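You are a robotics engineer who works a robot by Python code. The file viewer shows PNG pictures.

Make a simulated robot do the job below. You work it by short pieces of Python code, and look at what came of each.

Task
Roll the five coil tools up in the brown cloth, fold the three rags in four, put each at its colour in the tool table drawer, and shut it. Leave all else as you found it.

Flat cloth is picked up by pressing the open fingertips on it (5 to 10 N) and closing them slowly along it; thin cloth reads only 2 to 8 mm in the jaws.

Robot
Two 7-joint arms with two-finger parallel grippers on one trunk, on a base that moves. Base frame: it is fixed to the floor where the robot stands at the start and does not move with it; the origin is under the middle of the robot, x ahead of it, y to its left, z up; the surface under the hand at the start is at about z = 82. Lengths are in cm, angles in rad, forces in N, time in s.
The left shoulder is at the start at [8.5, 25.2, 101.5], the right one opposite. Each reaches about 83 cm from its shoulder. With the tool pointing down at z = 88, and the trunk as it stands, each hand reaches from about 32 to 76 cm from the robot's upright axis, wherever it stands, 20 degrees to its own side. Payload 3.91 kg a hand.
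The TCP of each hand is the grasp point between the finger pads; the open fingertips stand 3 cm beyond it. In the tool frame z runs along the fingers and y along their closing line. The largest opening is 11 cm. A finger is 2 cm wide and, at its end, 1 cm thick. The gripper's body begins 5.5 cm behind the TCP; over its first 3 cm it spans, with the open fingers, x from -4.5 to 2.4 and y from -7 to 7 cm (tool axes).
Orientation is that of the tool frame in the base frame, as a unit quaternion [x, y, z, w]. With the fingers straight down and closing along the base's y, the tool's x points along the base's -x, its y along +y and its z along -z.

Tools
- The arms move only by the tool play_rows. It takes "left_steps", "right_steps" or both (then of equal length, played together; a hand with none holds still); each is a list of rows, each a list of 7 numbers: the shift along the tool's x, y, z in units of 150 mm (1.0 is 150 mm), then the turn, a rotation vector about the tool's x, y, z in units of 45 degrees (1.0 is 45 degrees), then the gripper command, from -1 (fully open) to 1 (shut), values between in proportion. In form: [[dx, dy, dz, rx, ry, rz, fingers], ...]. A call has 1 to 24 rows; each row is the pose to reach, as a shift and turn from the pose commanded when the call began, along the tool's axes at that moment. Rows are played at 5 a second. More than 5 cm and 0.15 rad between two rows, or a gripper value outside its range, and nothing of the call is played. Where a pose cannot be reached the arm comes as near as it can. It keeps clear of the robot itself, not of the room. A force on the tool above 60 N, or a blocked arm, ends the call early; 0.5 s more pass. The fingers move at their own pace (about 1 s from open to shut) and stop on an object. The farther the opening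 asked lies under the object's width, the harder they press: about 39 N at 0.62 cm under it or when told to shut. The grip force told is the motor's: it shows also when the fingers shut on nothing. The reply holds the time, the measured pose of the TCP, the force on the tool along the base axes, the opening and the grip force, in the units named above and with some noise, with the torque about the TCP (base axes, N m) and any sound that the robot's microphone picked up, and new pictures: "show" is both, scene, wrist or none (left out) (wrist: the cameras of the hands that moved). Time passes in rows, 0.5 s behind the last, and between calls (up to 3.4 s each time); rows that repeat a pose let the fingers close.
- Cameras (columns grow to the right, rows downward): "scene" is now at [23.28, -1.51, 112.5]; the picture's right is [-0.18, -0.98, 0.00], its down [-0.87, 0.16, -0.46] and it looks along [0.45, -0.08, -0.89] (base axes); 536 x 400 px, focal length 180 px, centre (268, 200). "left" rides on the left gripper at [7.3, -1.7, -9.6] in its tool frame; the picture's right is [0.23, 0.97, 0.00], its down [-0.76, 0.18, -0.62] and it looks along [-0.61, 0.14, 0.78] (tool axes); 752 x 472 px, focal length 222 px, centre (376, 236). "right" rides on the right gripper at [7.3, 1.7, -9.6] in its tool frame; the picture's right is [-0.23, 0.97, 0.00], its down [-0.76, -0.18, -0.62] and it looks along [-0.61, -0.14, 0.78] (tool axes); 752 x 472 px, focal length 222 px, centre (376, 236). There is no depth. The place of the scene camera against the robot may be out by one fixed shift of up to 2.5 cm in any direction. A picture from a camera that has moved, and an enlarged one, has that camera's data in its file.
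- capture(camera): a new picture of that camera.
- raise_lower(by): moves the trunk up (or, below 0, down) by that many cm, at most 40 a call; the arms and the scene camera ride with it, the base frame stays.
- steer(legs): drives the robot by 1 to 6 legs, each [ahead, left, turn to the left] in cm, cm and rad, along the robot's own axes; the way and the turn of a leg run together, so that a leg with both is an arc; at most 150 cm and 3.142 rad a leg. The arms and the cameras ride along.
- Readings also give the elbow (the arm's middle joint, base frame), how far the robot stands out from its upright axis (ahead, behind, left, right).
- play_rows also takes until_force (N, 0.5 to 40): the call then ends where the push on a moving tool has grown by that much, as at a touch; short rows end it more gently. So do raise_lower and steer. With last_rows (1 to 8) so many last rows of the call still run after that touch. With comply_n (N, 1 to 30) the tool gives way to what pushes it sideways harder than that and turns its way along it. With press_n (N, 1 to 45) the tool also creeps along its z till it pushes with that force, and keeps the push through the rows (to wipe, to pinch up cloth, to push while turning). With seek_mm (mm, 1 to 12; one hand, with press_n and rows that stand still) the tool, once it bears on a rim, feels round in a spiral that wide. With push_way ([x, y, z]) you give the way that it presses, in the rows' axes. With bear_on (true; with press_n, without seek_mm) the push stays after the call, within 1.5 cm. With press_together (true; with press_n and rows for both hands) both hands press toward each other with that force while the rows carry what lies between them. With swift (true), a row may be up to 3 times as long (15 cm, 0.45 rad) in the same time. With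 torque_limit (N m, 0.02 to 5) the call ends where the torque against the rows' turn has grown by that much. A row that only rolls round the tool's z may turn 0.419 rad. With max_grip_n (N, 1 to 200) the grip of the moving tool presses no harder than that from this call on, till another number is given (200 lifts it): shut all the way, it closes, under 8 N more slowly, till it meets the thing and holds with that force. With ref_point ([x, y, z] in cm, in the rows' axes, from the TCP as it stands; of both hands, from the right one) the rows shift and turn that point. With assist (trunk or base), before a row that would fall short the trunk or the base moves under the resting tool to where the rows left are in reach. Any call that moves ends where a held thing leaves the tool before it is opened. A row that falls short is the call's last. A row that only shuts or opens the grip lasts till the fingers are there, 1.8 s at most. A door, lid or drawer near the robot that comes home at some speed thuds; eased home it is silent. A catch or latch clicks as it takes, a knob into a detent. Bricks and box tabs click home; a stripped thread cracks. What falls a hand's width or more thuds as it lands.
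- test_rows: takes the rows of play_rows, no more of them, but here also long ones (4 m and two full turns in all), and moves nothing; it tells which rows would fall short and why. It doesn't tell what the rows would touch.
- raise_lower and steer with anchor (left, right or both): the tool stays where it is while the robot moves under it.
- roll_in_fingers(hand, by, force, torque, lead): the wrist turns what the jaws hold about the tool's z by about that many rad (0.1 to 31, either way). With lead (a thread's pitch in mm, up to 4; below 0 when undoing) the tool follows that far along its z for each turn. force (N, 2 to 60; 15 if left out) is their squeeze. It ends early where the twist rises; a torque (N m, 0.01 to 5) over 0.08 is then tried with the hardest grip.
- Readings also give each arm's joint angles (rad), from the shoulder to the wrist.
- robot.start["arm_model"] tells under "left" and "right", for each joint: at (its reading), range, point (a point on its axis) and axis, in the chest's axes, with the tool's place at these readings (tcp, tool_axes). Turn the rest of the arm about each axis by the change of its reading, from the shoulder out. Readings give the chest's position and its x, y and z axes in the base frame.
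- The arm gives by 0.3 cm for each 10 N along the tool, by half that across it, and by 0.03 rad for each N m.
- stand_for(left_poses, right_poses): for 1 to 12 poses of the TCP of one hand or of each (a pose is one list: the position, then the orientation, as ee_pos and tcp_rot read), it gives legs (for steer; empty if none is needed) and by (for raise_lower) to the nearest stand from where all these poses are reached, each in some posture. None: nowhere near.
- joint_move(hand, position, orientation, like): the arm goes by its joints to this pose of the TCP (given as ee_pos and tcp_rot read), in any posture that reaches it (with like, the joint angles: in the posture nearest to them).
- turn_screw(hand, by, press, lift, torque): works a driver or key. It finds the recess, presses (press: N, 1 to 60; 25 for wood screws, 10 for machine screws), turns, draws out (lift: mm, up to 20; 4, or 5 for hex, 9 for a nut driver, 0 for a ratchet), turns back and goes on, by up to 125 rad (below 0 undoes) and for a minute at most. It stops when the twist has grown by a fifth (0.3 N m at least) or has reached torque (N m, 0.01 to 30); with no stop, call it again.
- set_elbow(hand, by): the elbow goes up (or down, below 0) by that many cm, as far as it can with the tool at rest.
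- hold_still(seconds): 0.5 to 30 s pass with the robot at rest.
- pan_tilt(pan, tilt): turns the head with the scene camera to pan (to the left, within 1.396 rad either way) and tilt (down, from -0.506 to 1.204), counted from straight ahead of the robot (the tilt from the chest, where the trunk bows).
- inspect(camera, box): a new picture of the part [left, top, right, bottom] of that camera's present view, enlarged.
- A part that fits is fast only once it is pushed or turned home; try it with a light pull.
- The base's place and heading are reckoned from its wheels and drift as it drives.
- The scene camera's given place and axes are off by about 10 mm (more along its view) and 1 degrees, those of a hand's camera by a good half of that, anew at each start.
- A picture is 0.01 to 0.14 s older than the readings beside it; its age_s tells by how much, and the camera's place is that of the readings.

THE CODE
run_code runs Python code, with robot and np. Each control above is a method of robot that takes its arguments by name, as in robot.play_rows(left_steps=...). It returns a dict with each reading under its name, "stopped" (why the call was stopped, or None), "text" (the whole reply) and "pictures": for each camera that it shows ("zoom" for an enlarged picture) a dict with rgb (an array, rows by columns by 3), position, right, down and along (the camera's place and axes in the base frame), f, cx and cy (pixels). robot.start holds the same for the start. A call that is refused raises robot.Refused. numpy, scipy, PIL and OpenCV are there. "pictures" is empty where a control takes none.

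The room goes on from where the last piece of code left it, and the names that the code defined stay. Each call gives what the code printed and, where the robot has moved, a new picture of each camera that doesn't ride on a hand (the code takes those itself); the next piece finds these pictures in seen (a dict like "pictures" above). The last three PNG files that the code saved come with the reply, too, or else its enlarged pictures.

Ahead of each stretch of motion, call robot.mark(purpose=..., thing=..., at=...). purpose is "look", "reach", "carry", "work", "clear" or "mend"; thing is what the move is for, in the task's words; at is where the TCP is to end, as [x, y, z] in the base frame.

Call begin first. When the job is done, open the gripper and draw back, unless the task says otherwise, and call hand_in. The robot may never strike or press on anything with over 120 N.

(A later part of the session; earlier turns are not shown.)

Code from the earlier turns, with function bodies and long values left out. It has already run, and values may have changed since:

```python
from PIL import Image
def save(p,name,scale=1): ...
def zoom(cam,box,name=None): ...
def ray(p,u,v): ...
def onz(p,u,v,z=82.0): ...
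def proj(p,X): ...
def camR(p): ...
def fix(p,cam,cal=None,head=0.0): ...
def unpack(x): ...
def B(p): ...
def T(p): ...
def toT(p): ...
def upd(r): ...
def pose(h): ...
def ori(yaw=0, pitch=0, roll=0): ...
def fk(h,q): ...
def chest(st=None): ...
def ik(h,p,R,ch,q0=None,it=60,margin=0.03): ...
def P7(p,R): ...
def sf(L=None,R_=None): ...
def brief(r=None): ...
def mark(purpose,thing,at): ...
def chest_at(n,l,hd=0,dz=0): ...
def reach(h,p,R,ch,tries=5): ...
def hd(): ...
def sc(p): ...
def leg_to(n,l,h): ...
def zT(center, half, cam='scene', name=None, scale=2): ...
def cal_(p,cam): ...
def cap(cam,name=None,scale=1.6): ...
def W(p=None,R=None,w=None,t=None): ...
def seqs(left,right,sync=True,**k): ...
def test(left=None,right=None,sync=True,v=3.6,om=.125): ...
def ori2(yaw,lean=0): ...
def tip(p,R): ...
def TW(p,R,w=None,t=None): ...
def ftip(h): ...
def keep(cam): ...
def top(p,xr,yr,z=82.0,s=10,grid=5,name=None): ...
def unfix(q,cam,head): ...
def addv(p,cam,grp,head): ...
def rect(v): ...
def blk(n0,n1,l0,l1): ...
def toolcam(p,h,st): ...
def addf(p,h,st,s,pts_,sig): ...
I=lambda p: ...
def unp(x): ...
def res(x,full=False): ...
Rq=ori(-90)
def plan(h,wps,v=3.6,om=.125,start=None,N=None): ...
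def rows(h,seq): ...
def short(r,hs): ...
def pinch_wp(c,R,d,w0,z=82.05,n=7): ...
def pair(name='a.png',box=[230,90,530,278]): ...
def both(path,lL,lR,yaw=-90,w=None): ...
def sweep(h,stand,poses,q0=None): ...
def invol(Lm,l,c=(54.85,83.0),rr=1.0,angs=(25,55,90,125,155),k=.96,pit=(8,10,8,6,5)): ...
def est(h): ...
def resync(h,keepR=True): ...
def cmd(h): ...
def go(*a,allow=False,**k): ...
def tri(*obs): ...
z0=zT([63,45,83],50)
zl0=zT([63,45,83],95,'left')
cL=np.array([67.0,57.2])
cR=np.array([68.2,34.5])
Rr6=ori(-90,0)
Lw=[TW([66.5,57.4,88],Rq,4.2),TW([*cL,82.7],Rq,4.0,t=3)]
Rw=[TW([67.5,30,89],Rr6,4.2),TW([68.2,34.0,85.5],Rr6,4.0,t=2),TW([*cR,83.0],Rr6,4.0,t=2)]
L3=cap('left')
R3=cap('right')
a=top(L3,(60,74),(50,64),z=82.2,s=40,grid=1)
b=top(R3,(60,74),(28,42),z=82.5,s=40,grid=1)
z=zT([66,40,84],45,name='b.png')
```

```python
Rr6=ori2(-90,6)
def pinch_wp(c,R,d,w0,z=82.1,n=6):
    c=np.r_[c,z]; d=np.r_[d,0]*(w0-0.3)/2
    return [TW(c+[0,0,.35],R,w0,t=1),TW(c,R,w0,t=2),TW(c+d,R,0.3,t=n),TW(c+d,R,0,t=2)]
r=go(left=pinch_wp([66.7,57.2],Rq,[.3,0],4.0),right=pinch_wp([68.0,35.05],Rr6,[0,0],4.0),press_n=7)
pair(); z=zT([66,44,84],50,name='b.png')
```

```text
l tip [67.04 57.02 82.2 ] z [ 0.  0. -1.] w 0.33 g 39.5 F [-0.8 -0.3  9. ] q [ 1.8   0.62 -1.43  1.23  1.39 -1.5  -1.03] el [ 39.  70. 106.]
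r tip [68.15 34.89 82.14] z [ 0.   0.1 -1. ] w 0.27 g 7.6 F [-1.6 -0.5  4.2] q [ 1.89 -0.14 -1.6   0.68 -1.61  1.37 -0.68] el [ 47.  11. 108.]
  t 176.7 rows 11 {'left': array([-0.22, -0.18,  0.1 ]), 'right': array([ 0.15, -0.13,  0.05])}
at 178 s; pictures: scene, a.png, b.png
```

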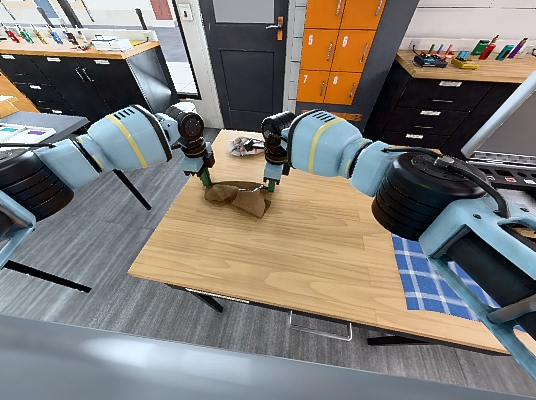

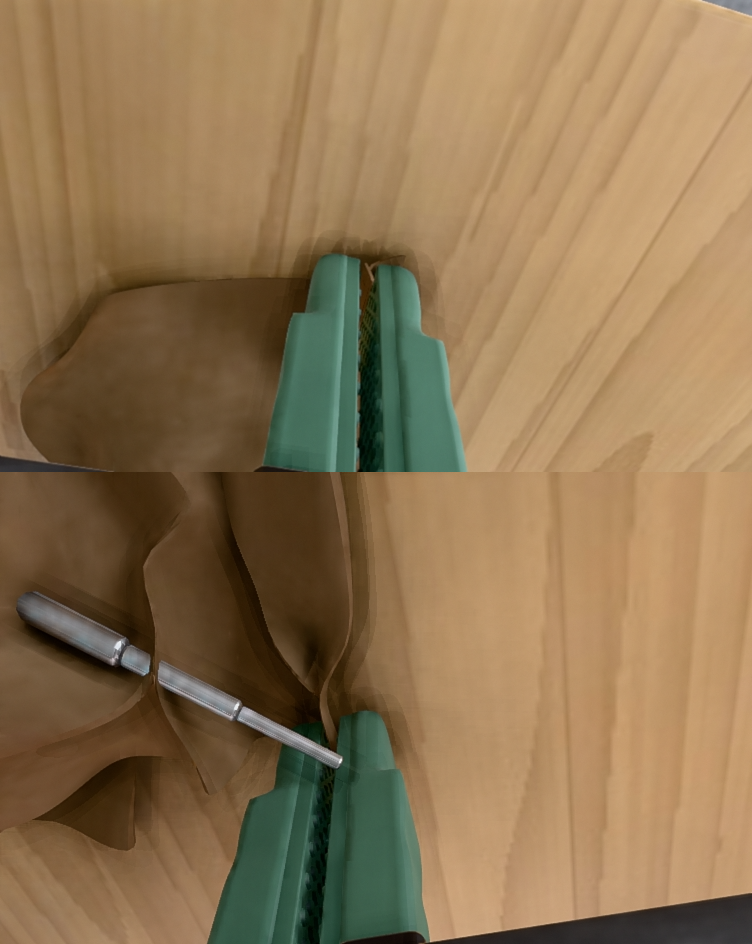

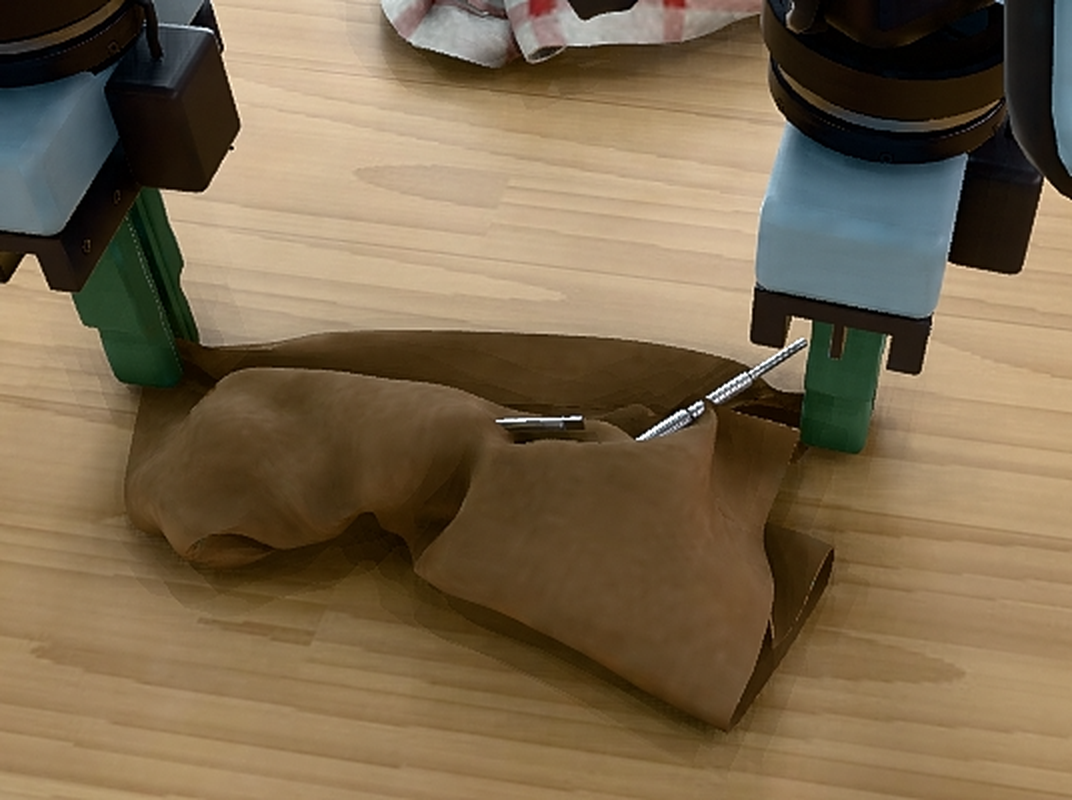

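```python
mark('mend','unroll the brown cloth',tip([64,50,94],Rq))
r=go(left=[TW([68.5,53.5,84.5],Rq,0),TW([68,51,89],Rq,0),TW([63,50,94],Rq,0)],right=[TW([70,31,84.5],Rq,0),TW([70,28.7,90.5],Rq,0),TW([64,28,98],Rq,0)],v=1.3,allow=True)
pair(box=[100,0,660,351]); z=zT([64,42,87],60,name='b.png')
```

```text
l tip [63.19 50.1  93.77] z [-0.01  0.   -1.  ] w 0.34 g 38.9 F [ 0.   0.  -0.6] q [ 1.96  0.61 -1.36  1.49  1.49 -1.74 -0.76] el [ 40.  70. 111.]
r tip [63.99 27.87 97.66] z [ 0.01  0.   -1.  ] w 0.29 g 7.0 F [ 0.1 -0.2 -0.3] q [ 2.14  0.15 -1.52  1.23 -1.51  1.66 -0.42] el [ 49.   1. 117.]
  t 181.8 rows 17 {'left': array([ 0.22,  0.09, -0.23]), 'right': array([-0.03, -0.13, -0.34])}
at 183 s; pictures: scene, a.png, b.png
```

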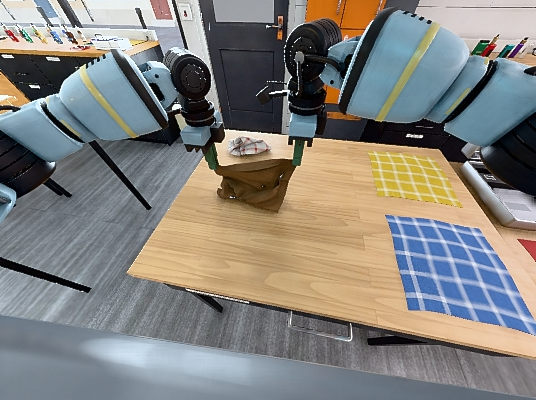

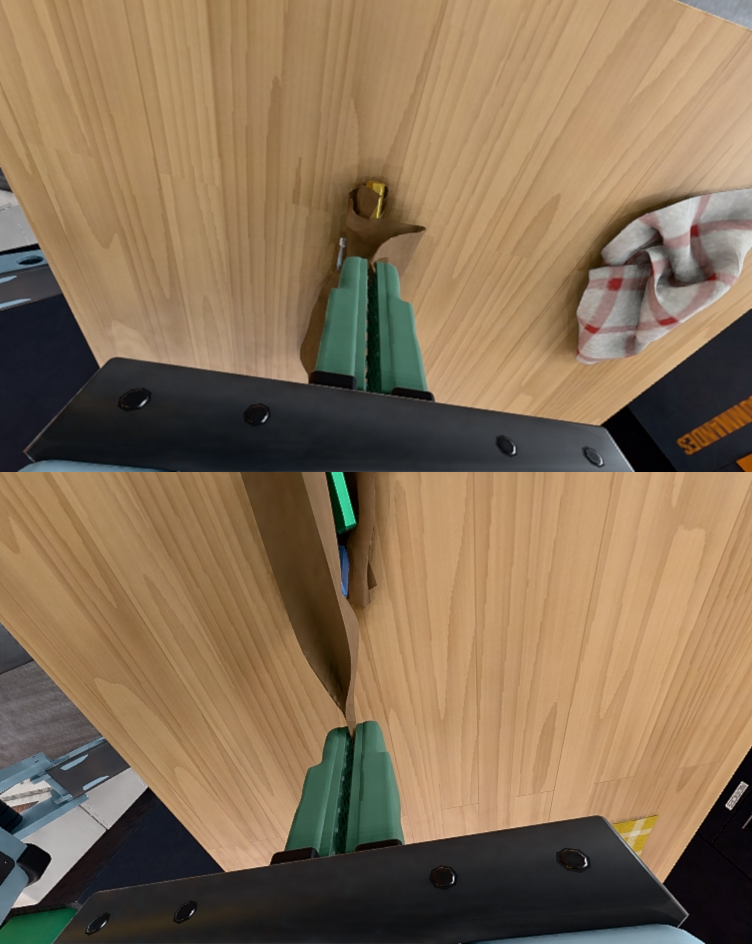

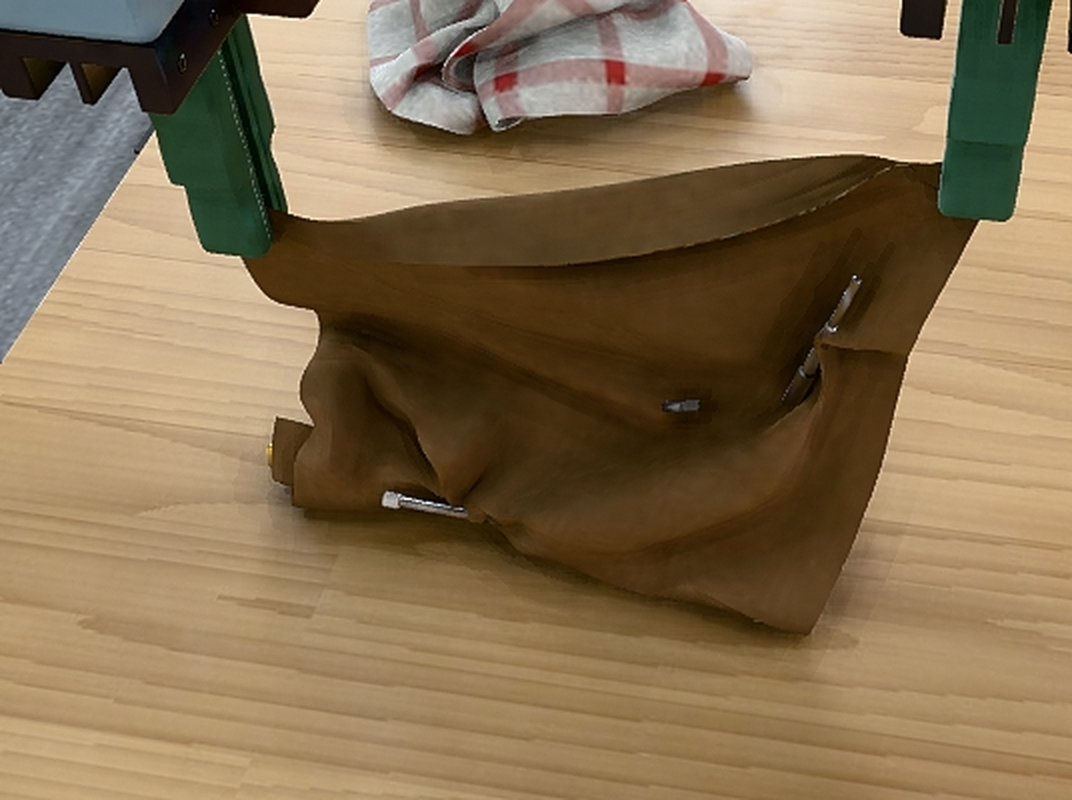

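```python
r=go(left=[TW([61,48,100],Rq,0)],right=[TW([62,26,104],Rq,0)],v=.9,allow=True)
pair(box=[100,0,660,351]); z=zT([62,40,90],65,name='b.png')
```

```text
l tip [61.07 48.04 99.91] z [-0.01  0.   -1.  ] w 0.34 g 39.0 F [-0.2 -1.3 -0.3] q [ 2.09  0.6  -1.39  1.55  1.62 -1.79 -0.67] el [ 40.  70. 115.]
r tip [ 61.89  25.93 103.77] z [ 0.01  0.   -1.  ] w 0.29 g 7.4 F [-0.5  0.4 -0.7] q [ 2.23  0.22 -1.46  1.33 -1.44  1.75 -0.38] el [ 48.  -1. 120.]
  t 188.3 rows 8 {'left': array([ 0.1 ,  0.04, -0.09]), 'right': array([-0.13, -0.07, -0.23])}
at 189 s; pictures: scene, a.png, b.png
```

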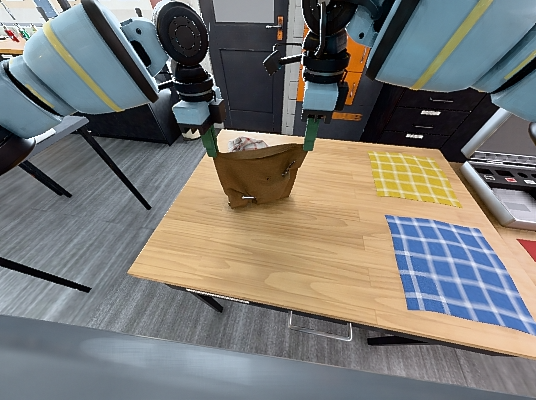

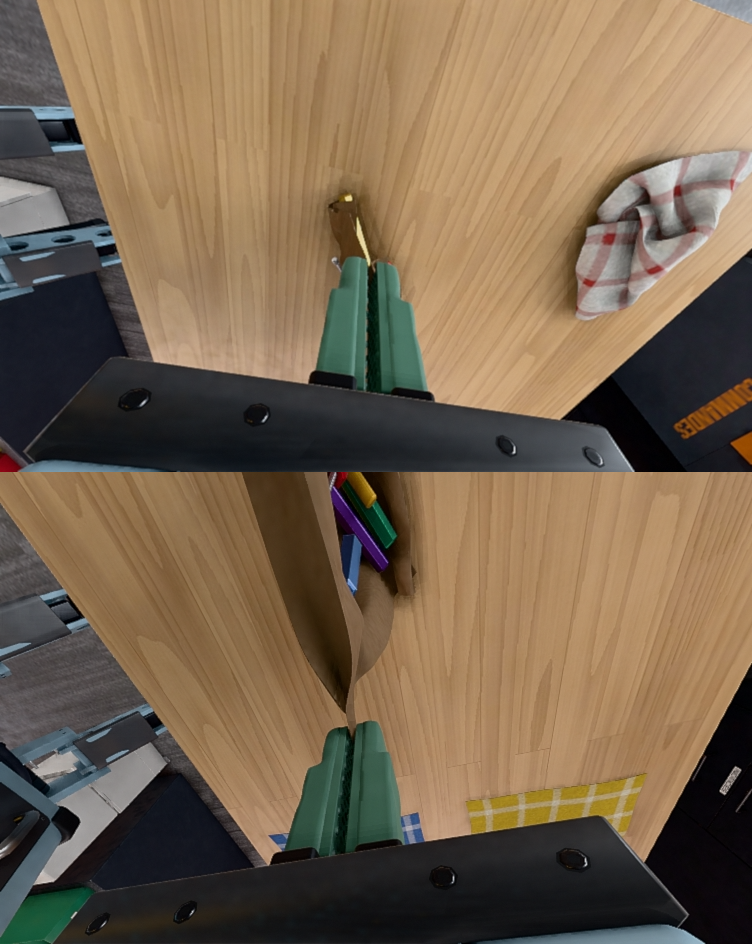

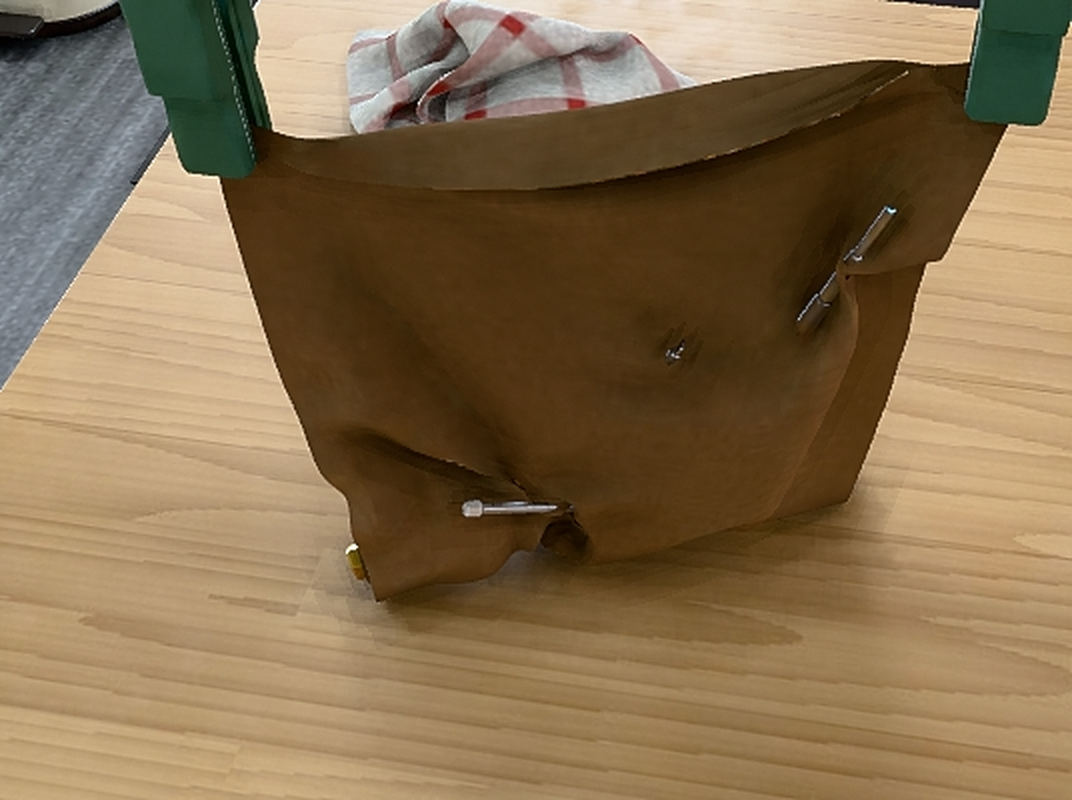

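```python
R3=cap('right','r.png'); p=zoom('right',[270,0,470,126]); save(p,'a.png',1.5); p=zoom('left',[300,120,420,195]); save(p,'b.png',1.2)
```

```text
at 194 s; pictures: r.png, a.png, b.png
```

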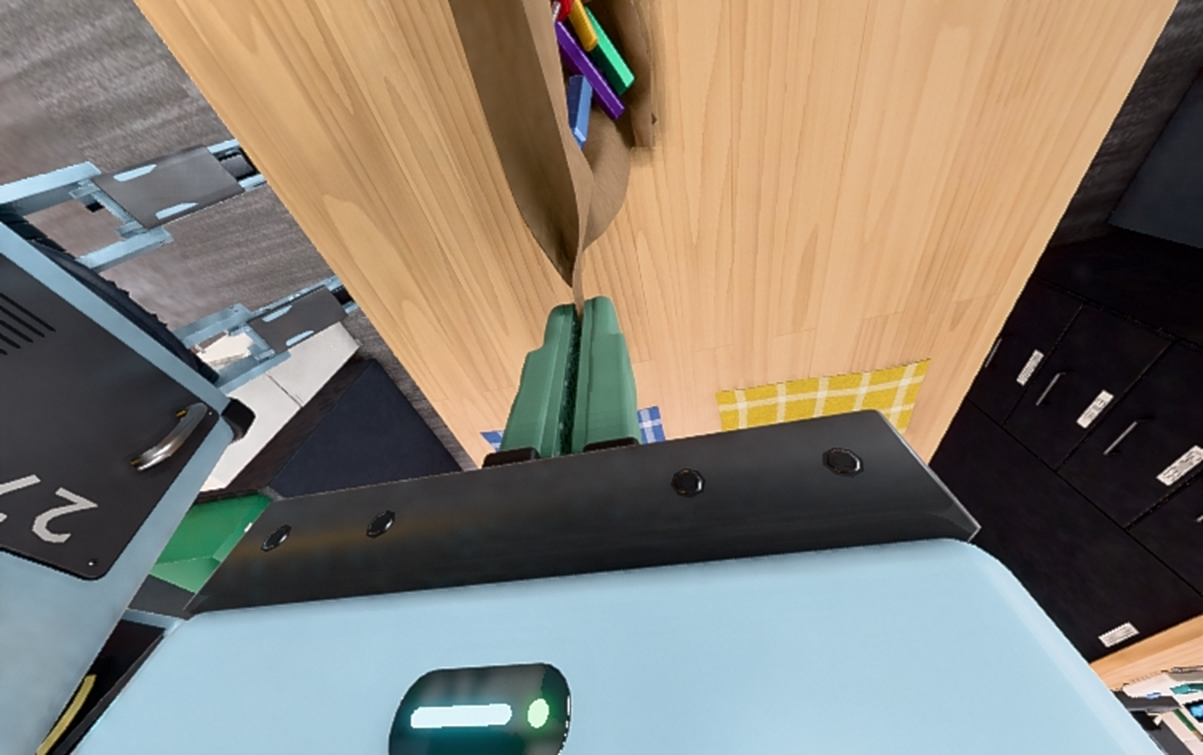

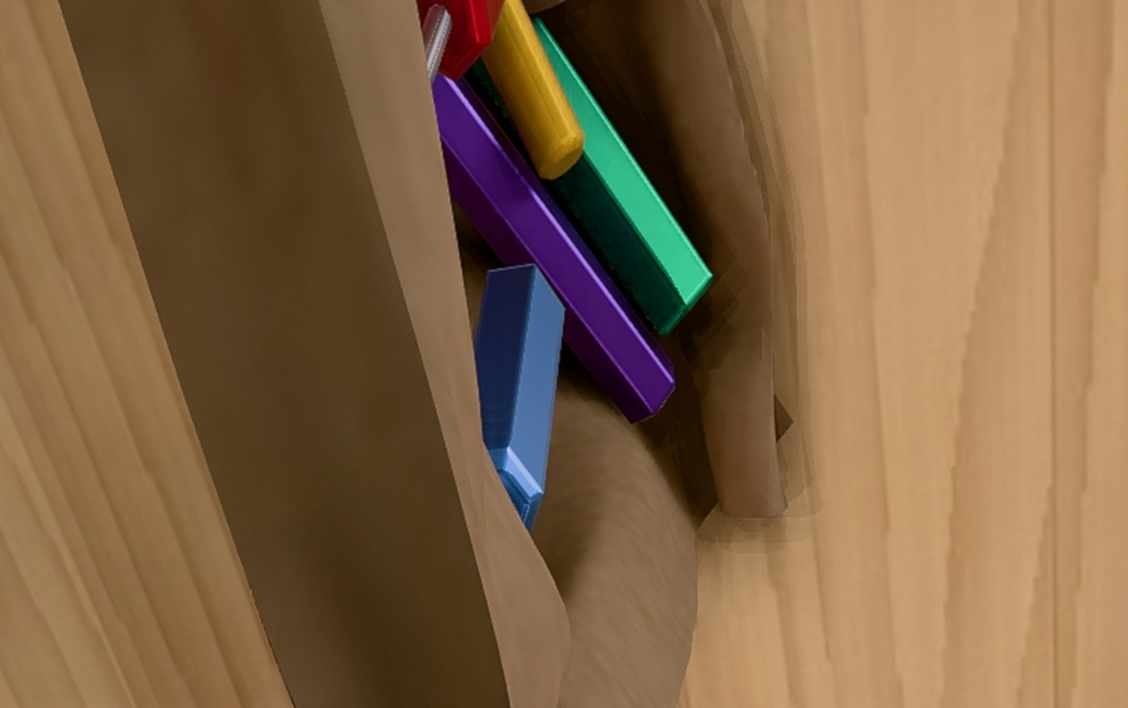

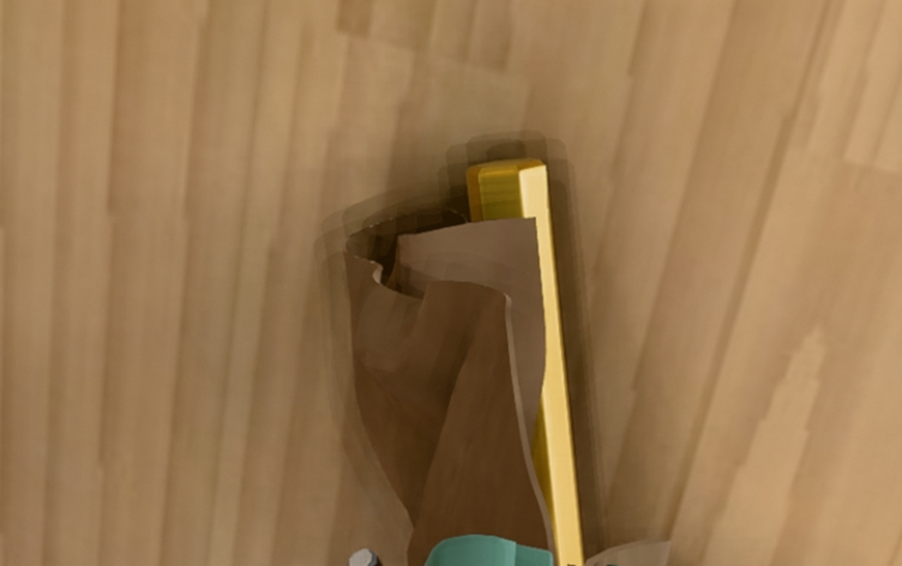

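```python
r=go(left=[TW([56,44,106],Rq,0)],right=[TW([57,21.7,108.5],Rq,0)],v=1.0,allow=True)
p=zoom('right',[230,0,510,176]); a=p['rgb']; p=zoom('left',[250,90,490,240]); Image.fromarray(np.vstack([p['rgb'],a])).save('a.png'); z=zT([60,37,94],80,name='b.png')
```

```text
l tip [ 56.32  43.89 105.89] z [-0.01  0.   -1.  ] w 0.34 g 38.8 F [-0.7 -0.1 -0.9] q [ 2.29  0.58 -1.46  1.68  1.82 -1.79 -0.49] el [ 40.  69. 120.]
r tip [ 56.93  21.64 108.19] z [ 0.01  0.   -1.  ] w 0.29 g 7.6 F [-0.5  1.1 -0.9] q [ 2.35  0.38 -1.46  1.58 -1.29  1.78 -0.26] el [ 46.  -6. 123.]
  t 198.7 rows 9 {'left': array([ 0.36, -0.11, -0.11]), 'right': array([-0.09, -0.06, -0.31])}
at 200 s; pictures: scene, a.png, b.png
```

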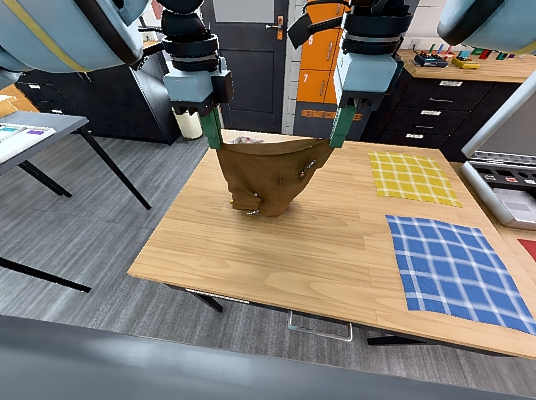

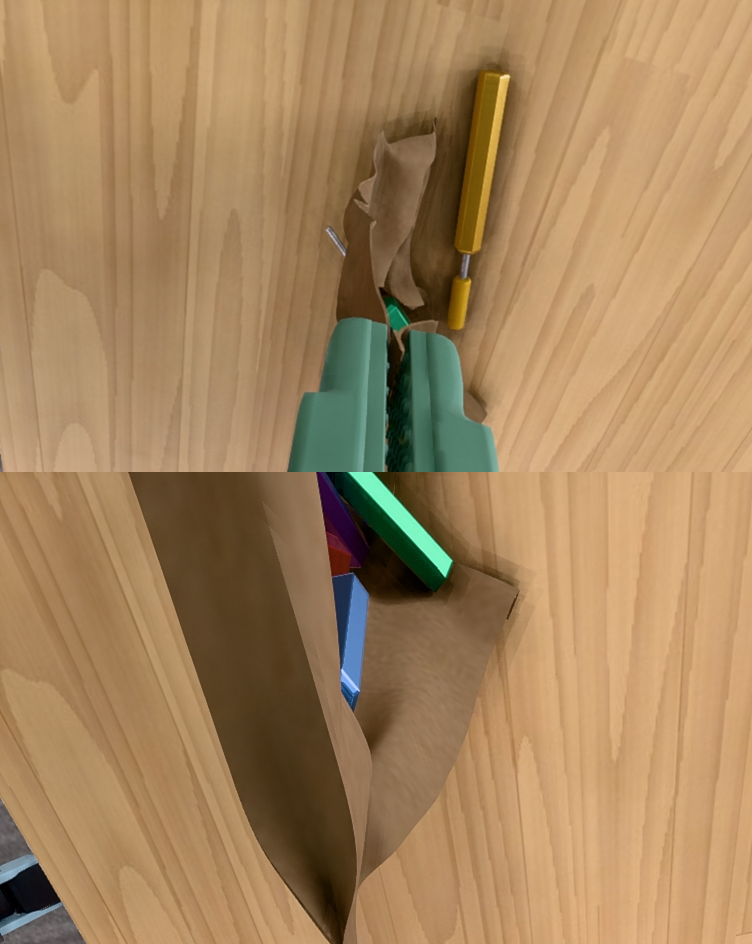

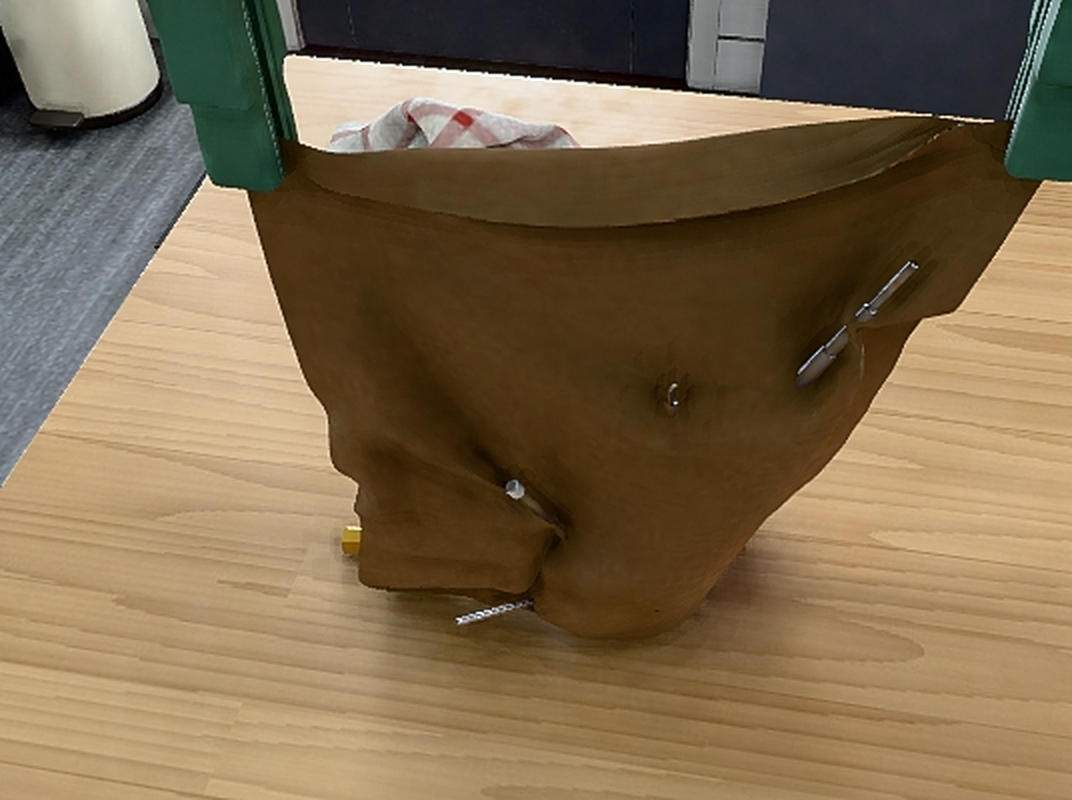

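```python
mark('mend','lay the brown cloth open',tip([39,44,84],Rq))
r=go(left=[TW([49,44,102],Rq,0),TW([42,44.3,93],Rq,0),TW([38.5,44.5,84],Rq,0)],right=[TW([49,22,103],Rq,0),TW([42,22,93],Rq,0),TW([38.5,22,84],Rq,0)],v=2.0,allow=True)
L3=cap('left'); R3=cap('right'); Image.fromarray(np.vstack([L3['rgb'],R3['rgb']])).save('a.png'); z=zT([54,35,82],80,name='b.png')
```

```text
l tip [38.62 44.46 83.94] z [-0.01  0.   -1.  ] w 0.34 g 39.6 F [-0.4  0.4  0.1] q [ 1.92  0.81 -1.73  2.42  1.34 -1.48 -0.  ] el [ 36.  75. 110.]
r tip [38.55 21.7  83.64] z [ 0.01 -0.   -1.  ] w 0.29 g 6.8 F [ 0.8  0.7 -0.3] q [ 1.99  0.41 -1.79  2.3  -1.78  1.42  0.4 ] el [ 47.  -7. 111.]
  t 203.5 rows 16 {'left': array([ 0.15, -0.05, -0.06]), 'right': array([ 0.03, -0.3 , -0.36])}
at 204 s; pictures: scene, a.png, b.png
```

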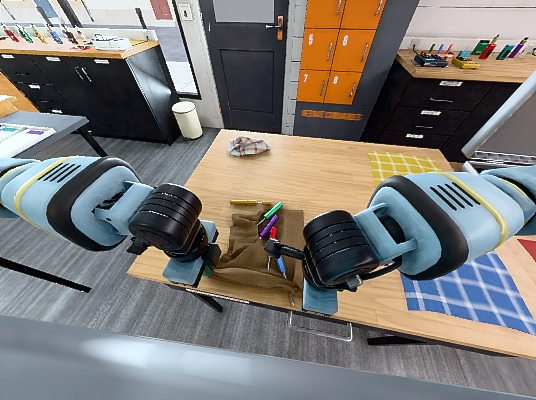

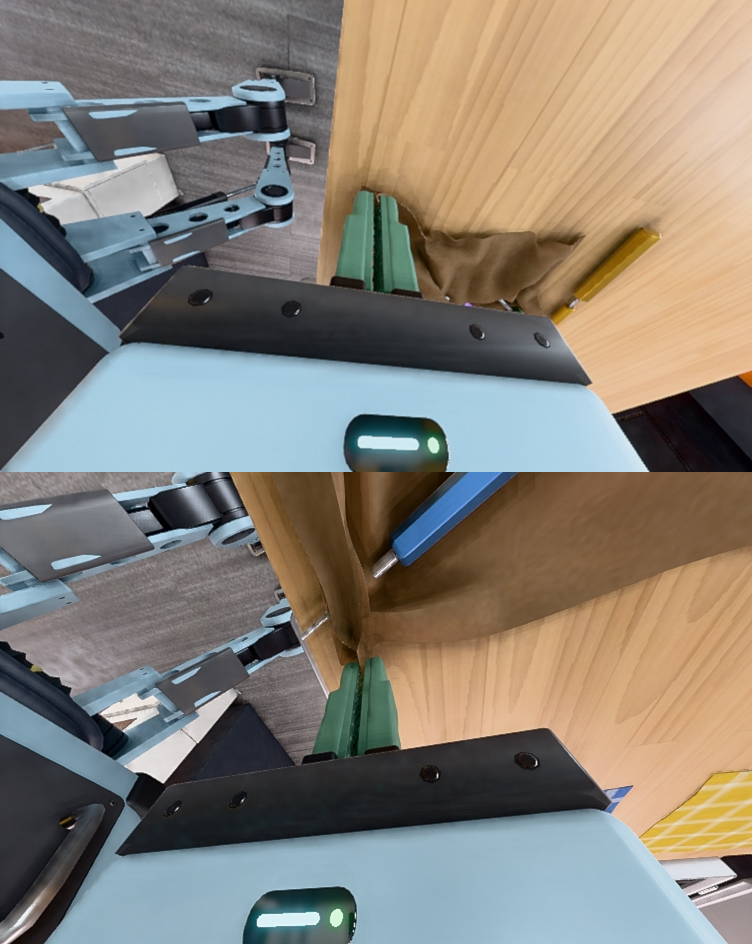

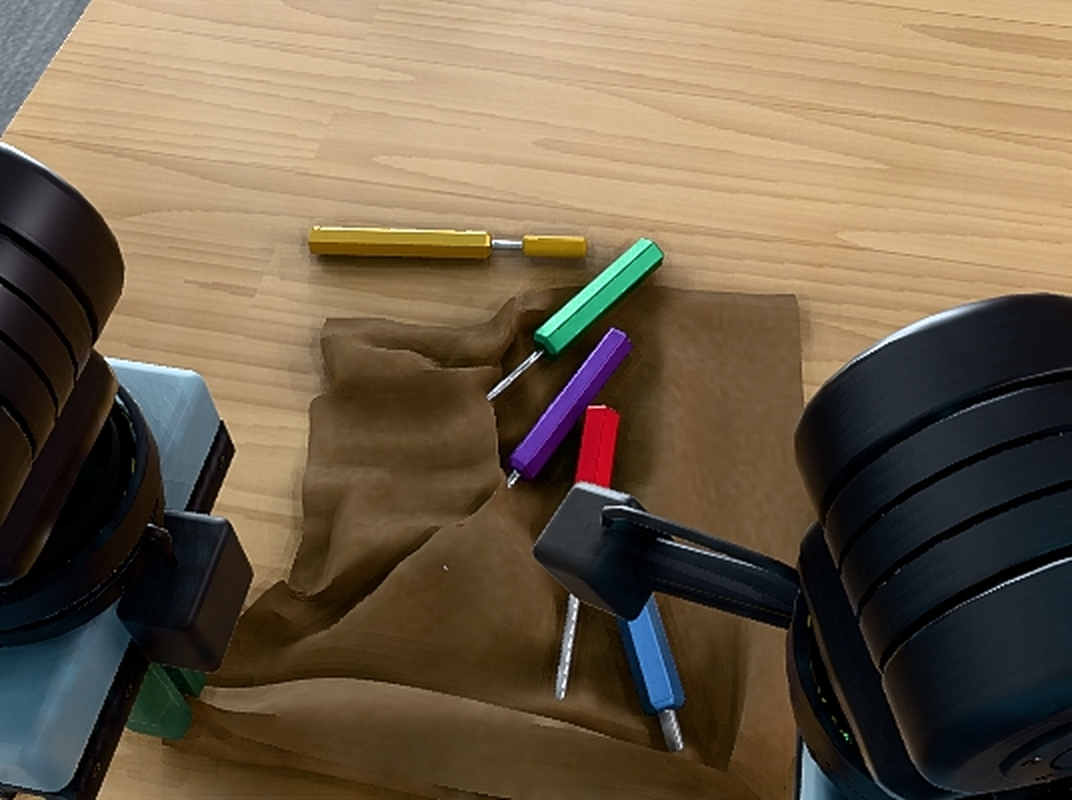

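```python
z=zT([50,35,82],75); top(z,(34,70),(18,54),z=82.9,s=30,grid=2,name='a.png')
```

```text
at 204 s; pictures: a.png
```

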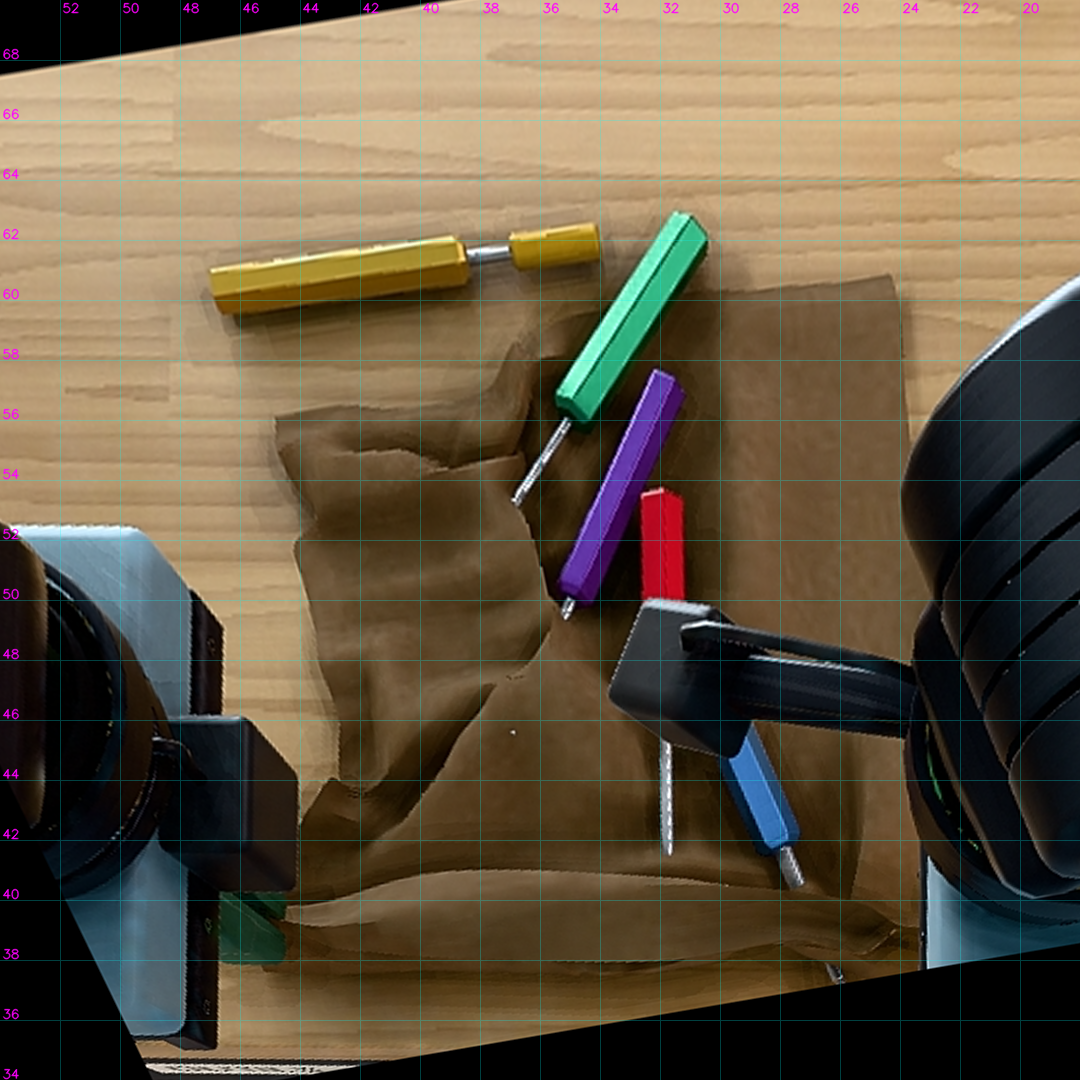

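```python
mark('mend','red coil tool',tip([49.5,31.8,82.45],ori(1)))
Rw=[TW([38.6,22,83.0],Rq,2.0,t=3),TW([39.5,21,87],ori(-85),2.4,t=2),TW([49,30.5,88],ori(-8),2.8),TW([49.5,31.8,85.2],ori(1),2.8,t=2)]
r=go(right=Rw,allow=True)
R3=cap('right','r.png'); top(R3,(36,64),(22,42),z=82.9,s=32,grid=1,name='a.png')
```

```text
r tip [49.4  31.99 85.04] z [ 0. -0. -1.] w 2.75 g 0.0 F [-0.3 -0.   1. ] q [ 2.01  0.14 -1.73  1.72 -1.62  1.42 -1.52] el [ 48.   1. 112.]
  t 208.0 rows 18 {'right': array([-0.11,  0.19, -0.16])}
at 208 s; pictures: scene, r.png, a.png
```

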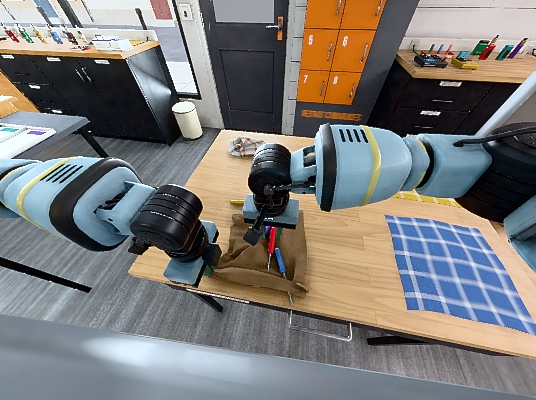

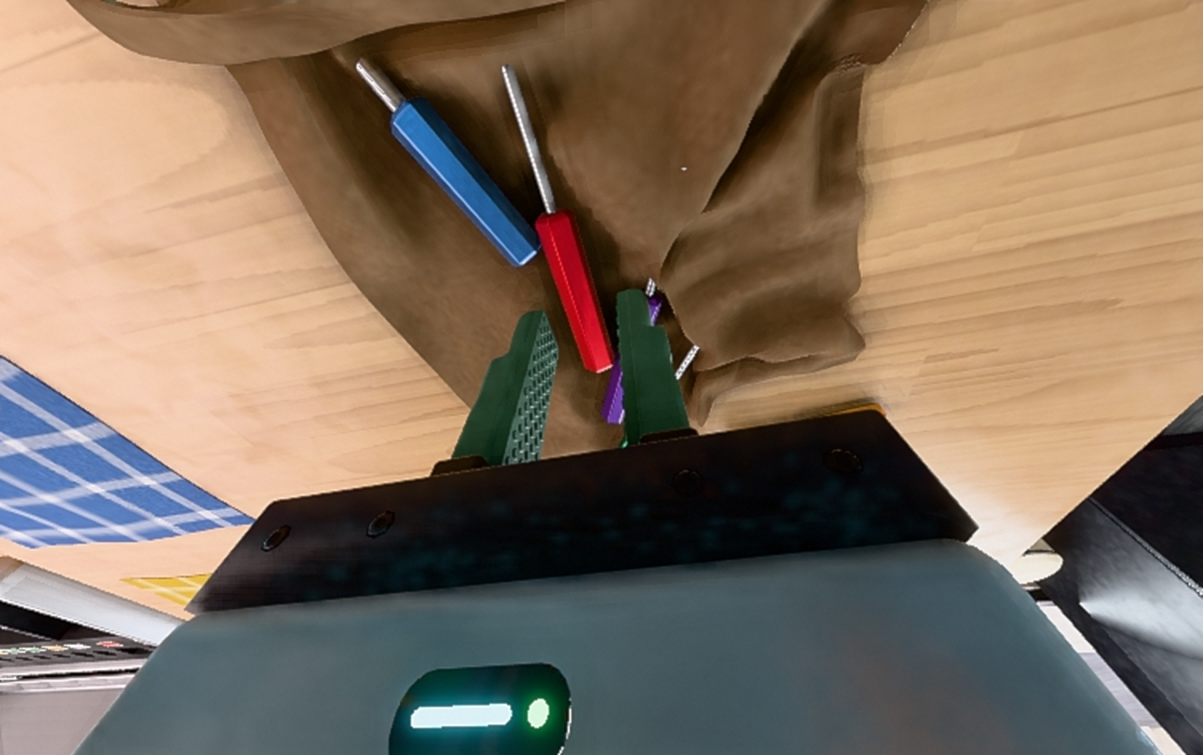

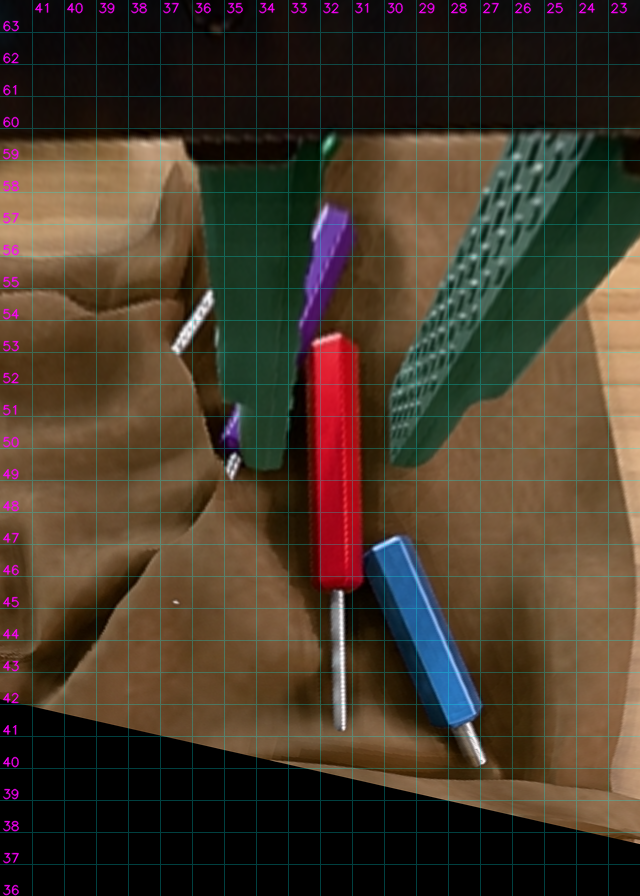

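```python
Ra=ori(1)
r=go(right=[TW([49.0,31.55,83.2],Ra,2.6,t=2),TW([49.0,31.55,82.45],Ra,2.3,t=1.5),W(w=0,t=3)],max_grip_n=20)
r=go(right=[TW([50.5,31.5,84.2],Ra,0,t=2),TW([55,30,86.5],ori(-5),0,t=3)],allow=True)
R3=cap('right','r.png'); z=zT([48,32,82],60,name='b.png')
```

```text
r tip [49.02 31.42 82.22] z [ 0. -0. -1.] w 1.5 g 17.7 F [ 0.8 -0.6  0.5] q [ 1.99  0.14 -1.78  1.73 -1.66  1.37 -1.51] el [ 49.   2. 111.]
  t 210.3 rows 7 {'right': array([ 0.02, -0.12, -0.23])}
r tip [54.93 30.09 86.41] z [ 0. -0. -1.] w 1.5 g 17.9 F [-1.9  2.1 -0.7] q [ 2.04  0.18 -1.72  1.59 -1.58  1.42 -1.58] el [ 49.   0. 113.]
  t 211.8 rows 5 {'right': array([-0.08,  0.09, -0.09])}
at 213 s; pictures: scene, r.png, b.png
```

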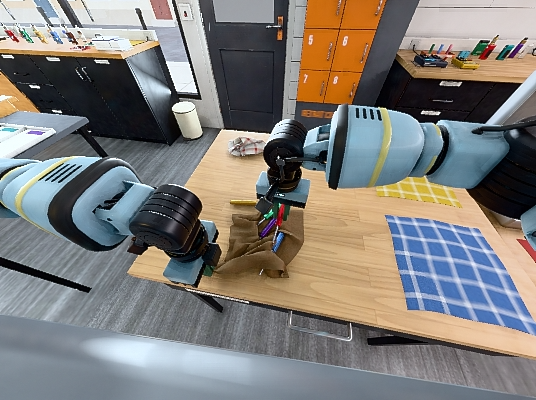

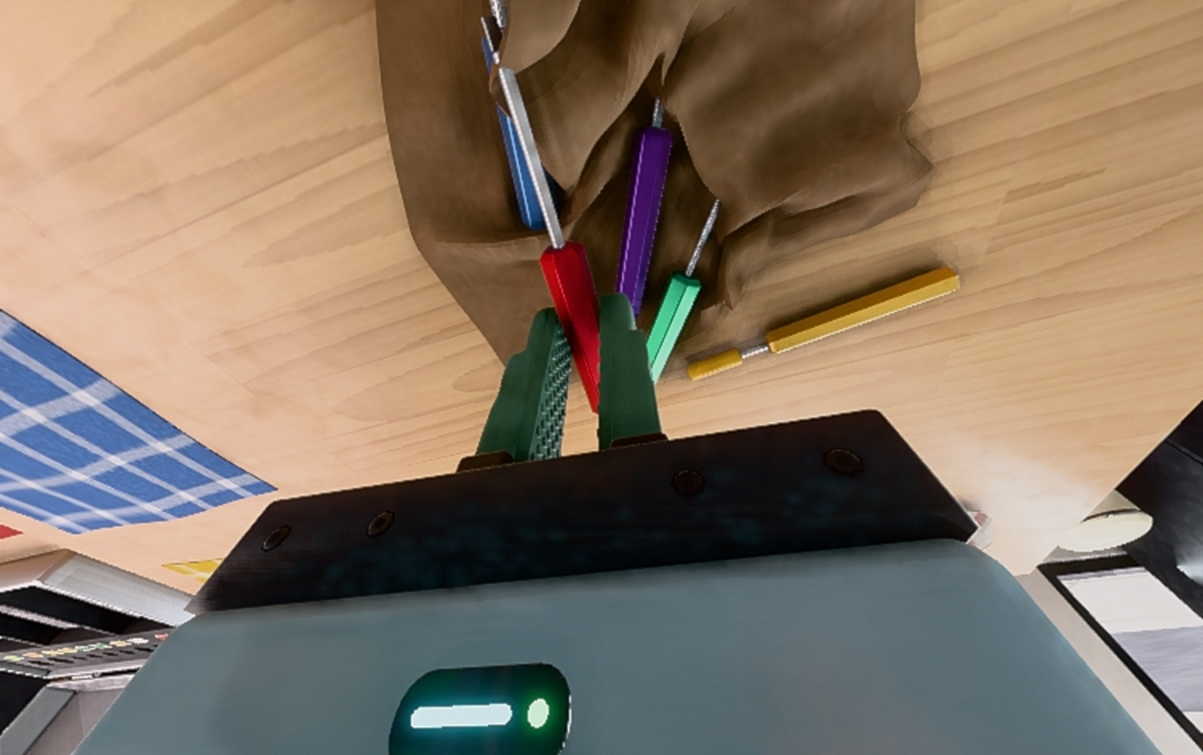

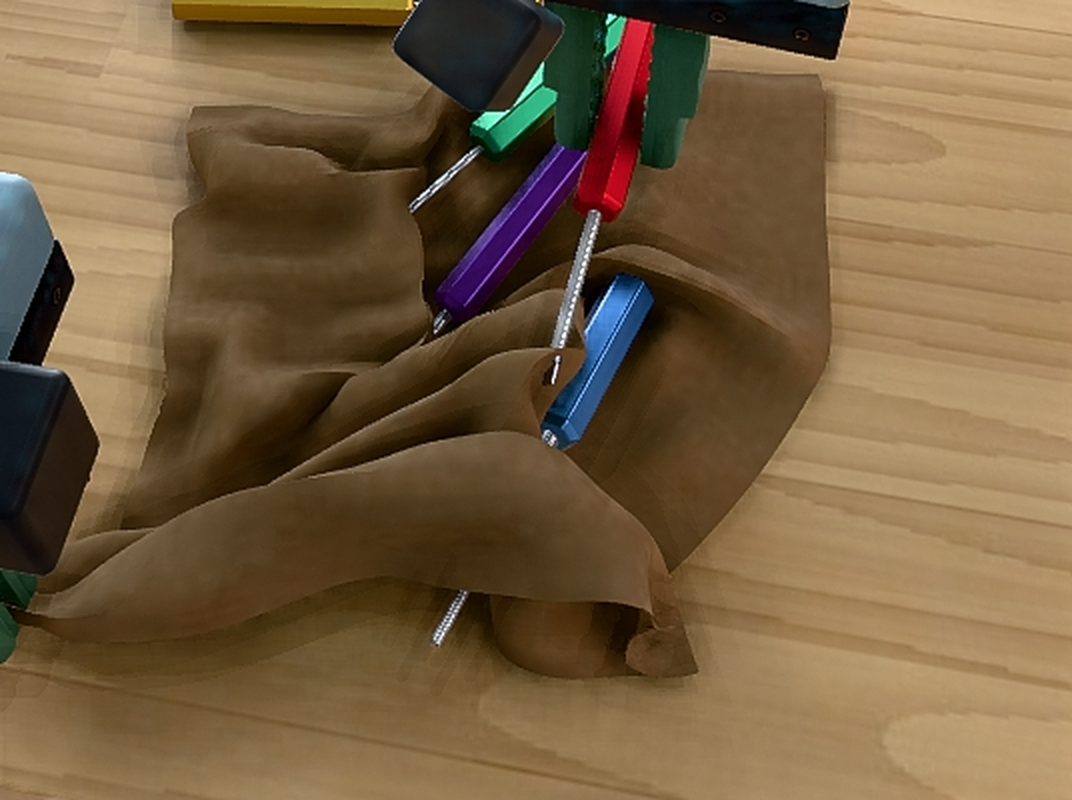

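```python
brief()
p=zoom('right',[260,0,380,75]); save(p,'a.png',1.3); z=zT([47,31,86],45,name='b.png')
```

```text
l p [38.7  44.41 86.96] z [-0.01 -0.   -1.  ] y [ 1.   -0.   -0.01] w 0.3 g 38.7 F [ 0.  -1.9  0.1] q [ 1.92  0.81 -1.73  2.42  1.34 -1.47 -0.  ] el [ 36.  75. 109.]
r p [54.92 30.09 89.41] z [ 0. -0. -1.] y [ 0.09  1.   -0.  ] w 1.5 g 17.9 F [-1.9  2.1 -0.7] q [ 2.04  0.18 -1.72  1.59 -1.58  1.42 -1.58] el [ 49.   0. 113.]
t 211.8 base [ 7.2 26.1] 3.3 chest [ 11.9  26.3 114.2] [ 0.84 -0.29 -0.46] [-39.6, 11.8]
at 217 s; pictures: a.png, b.png
```

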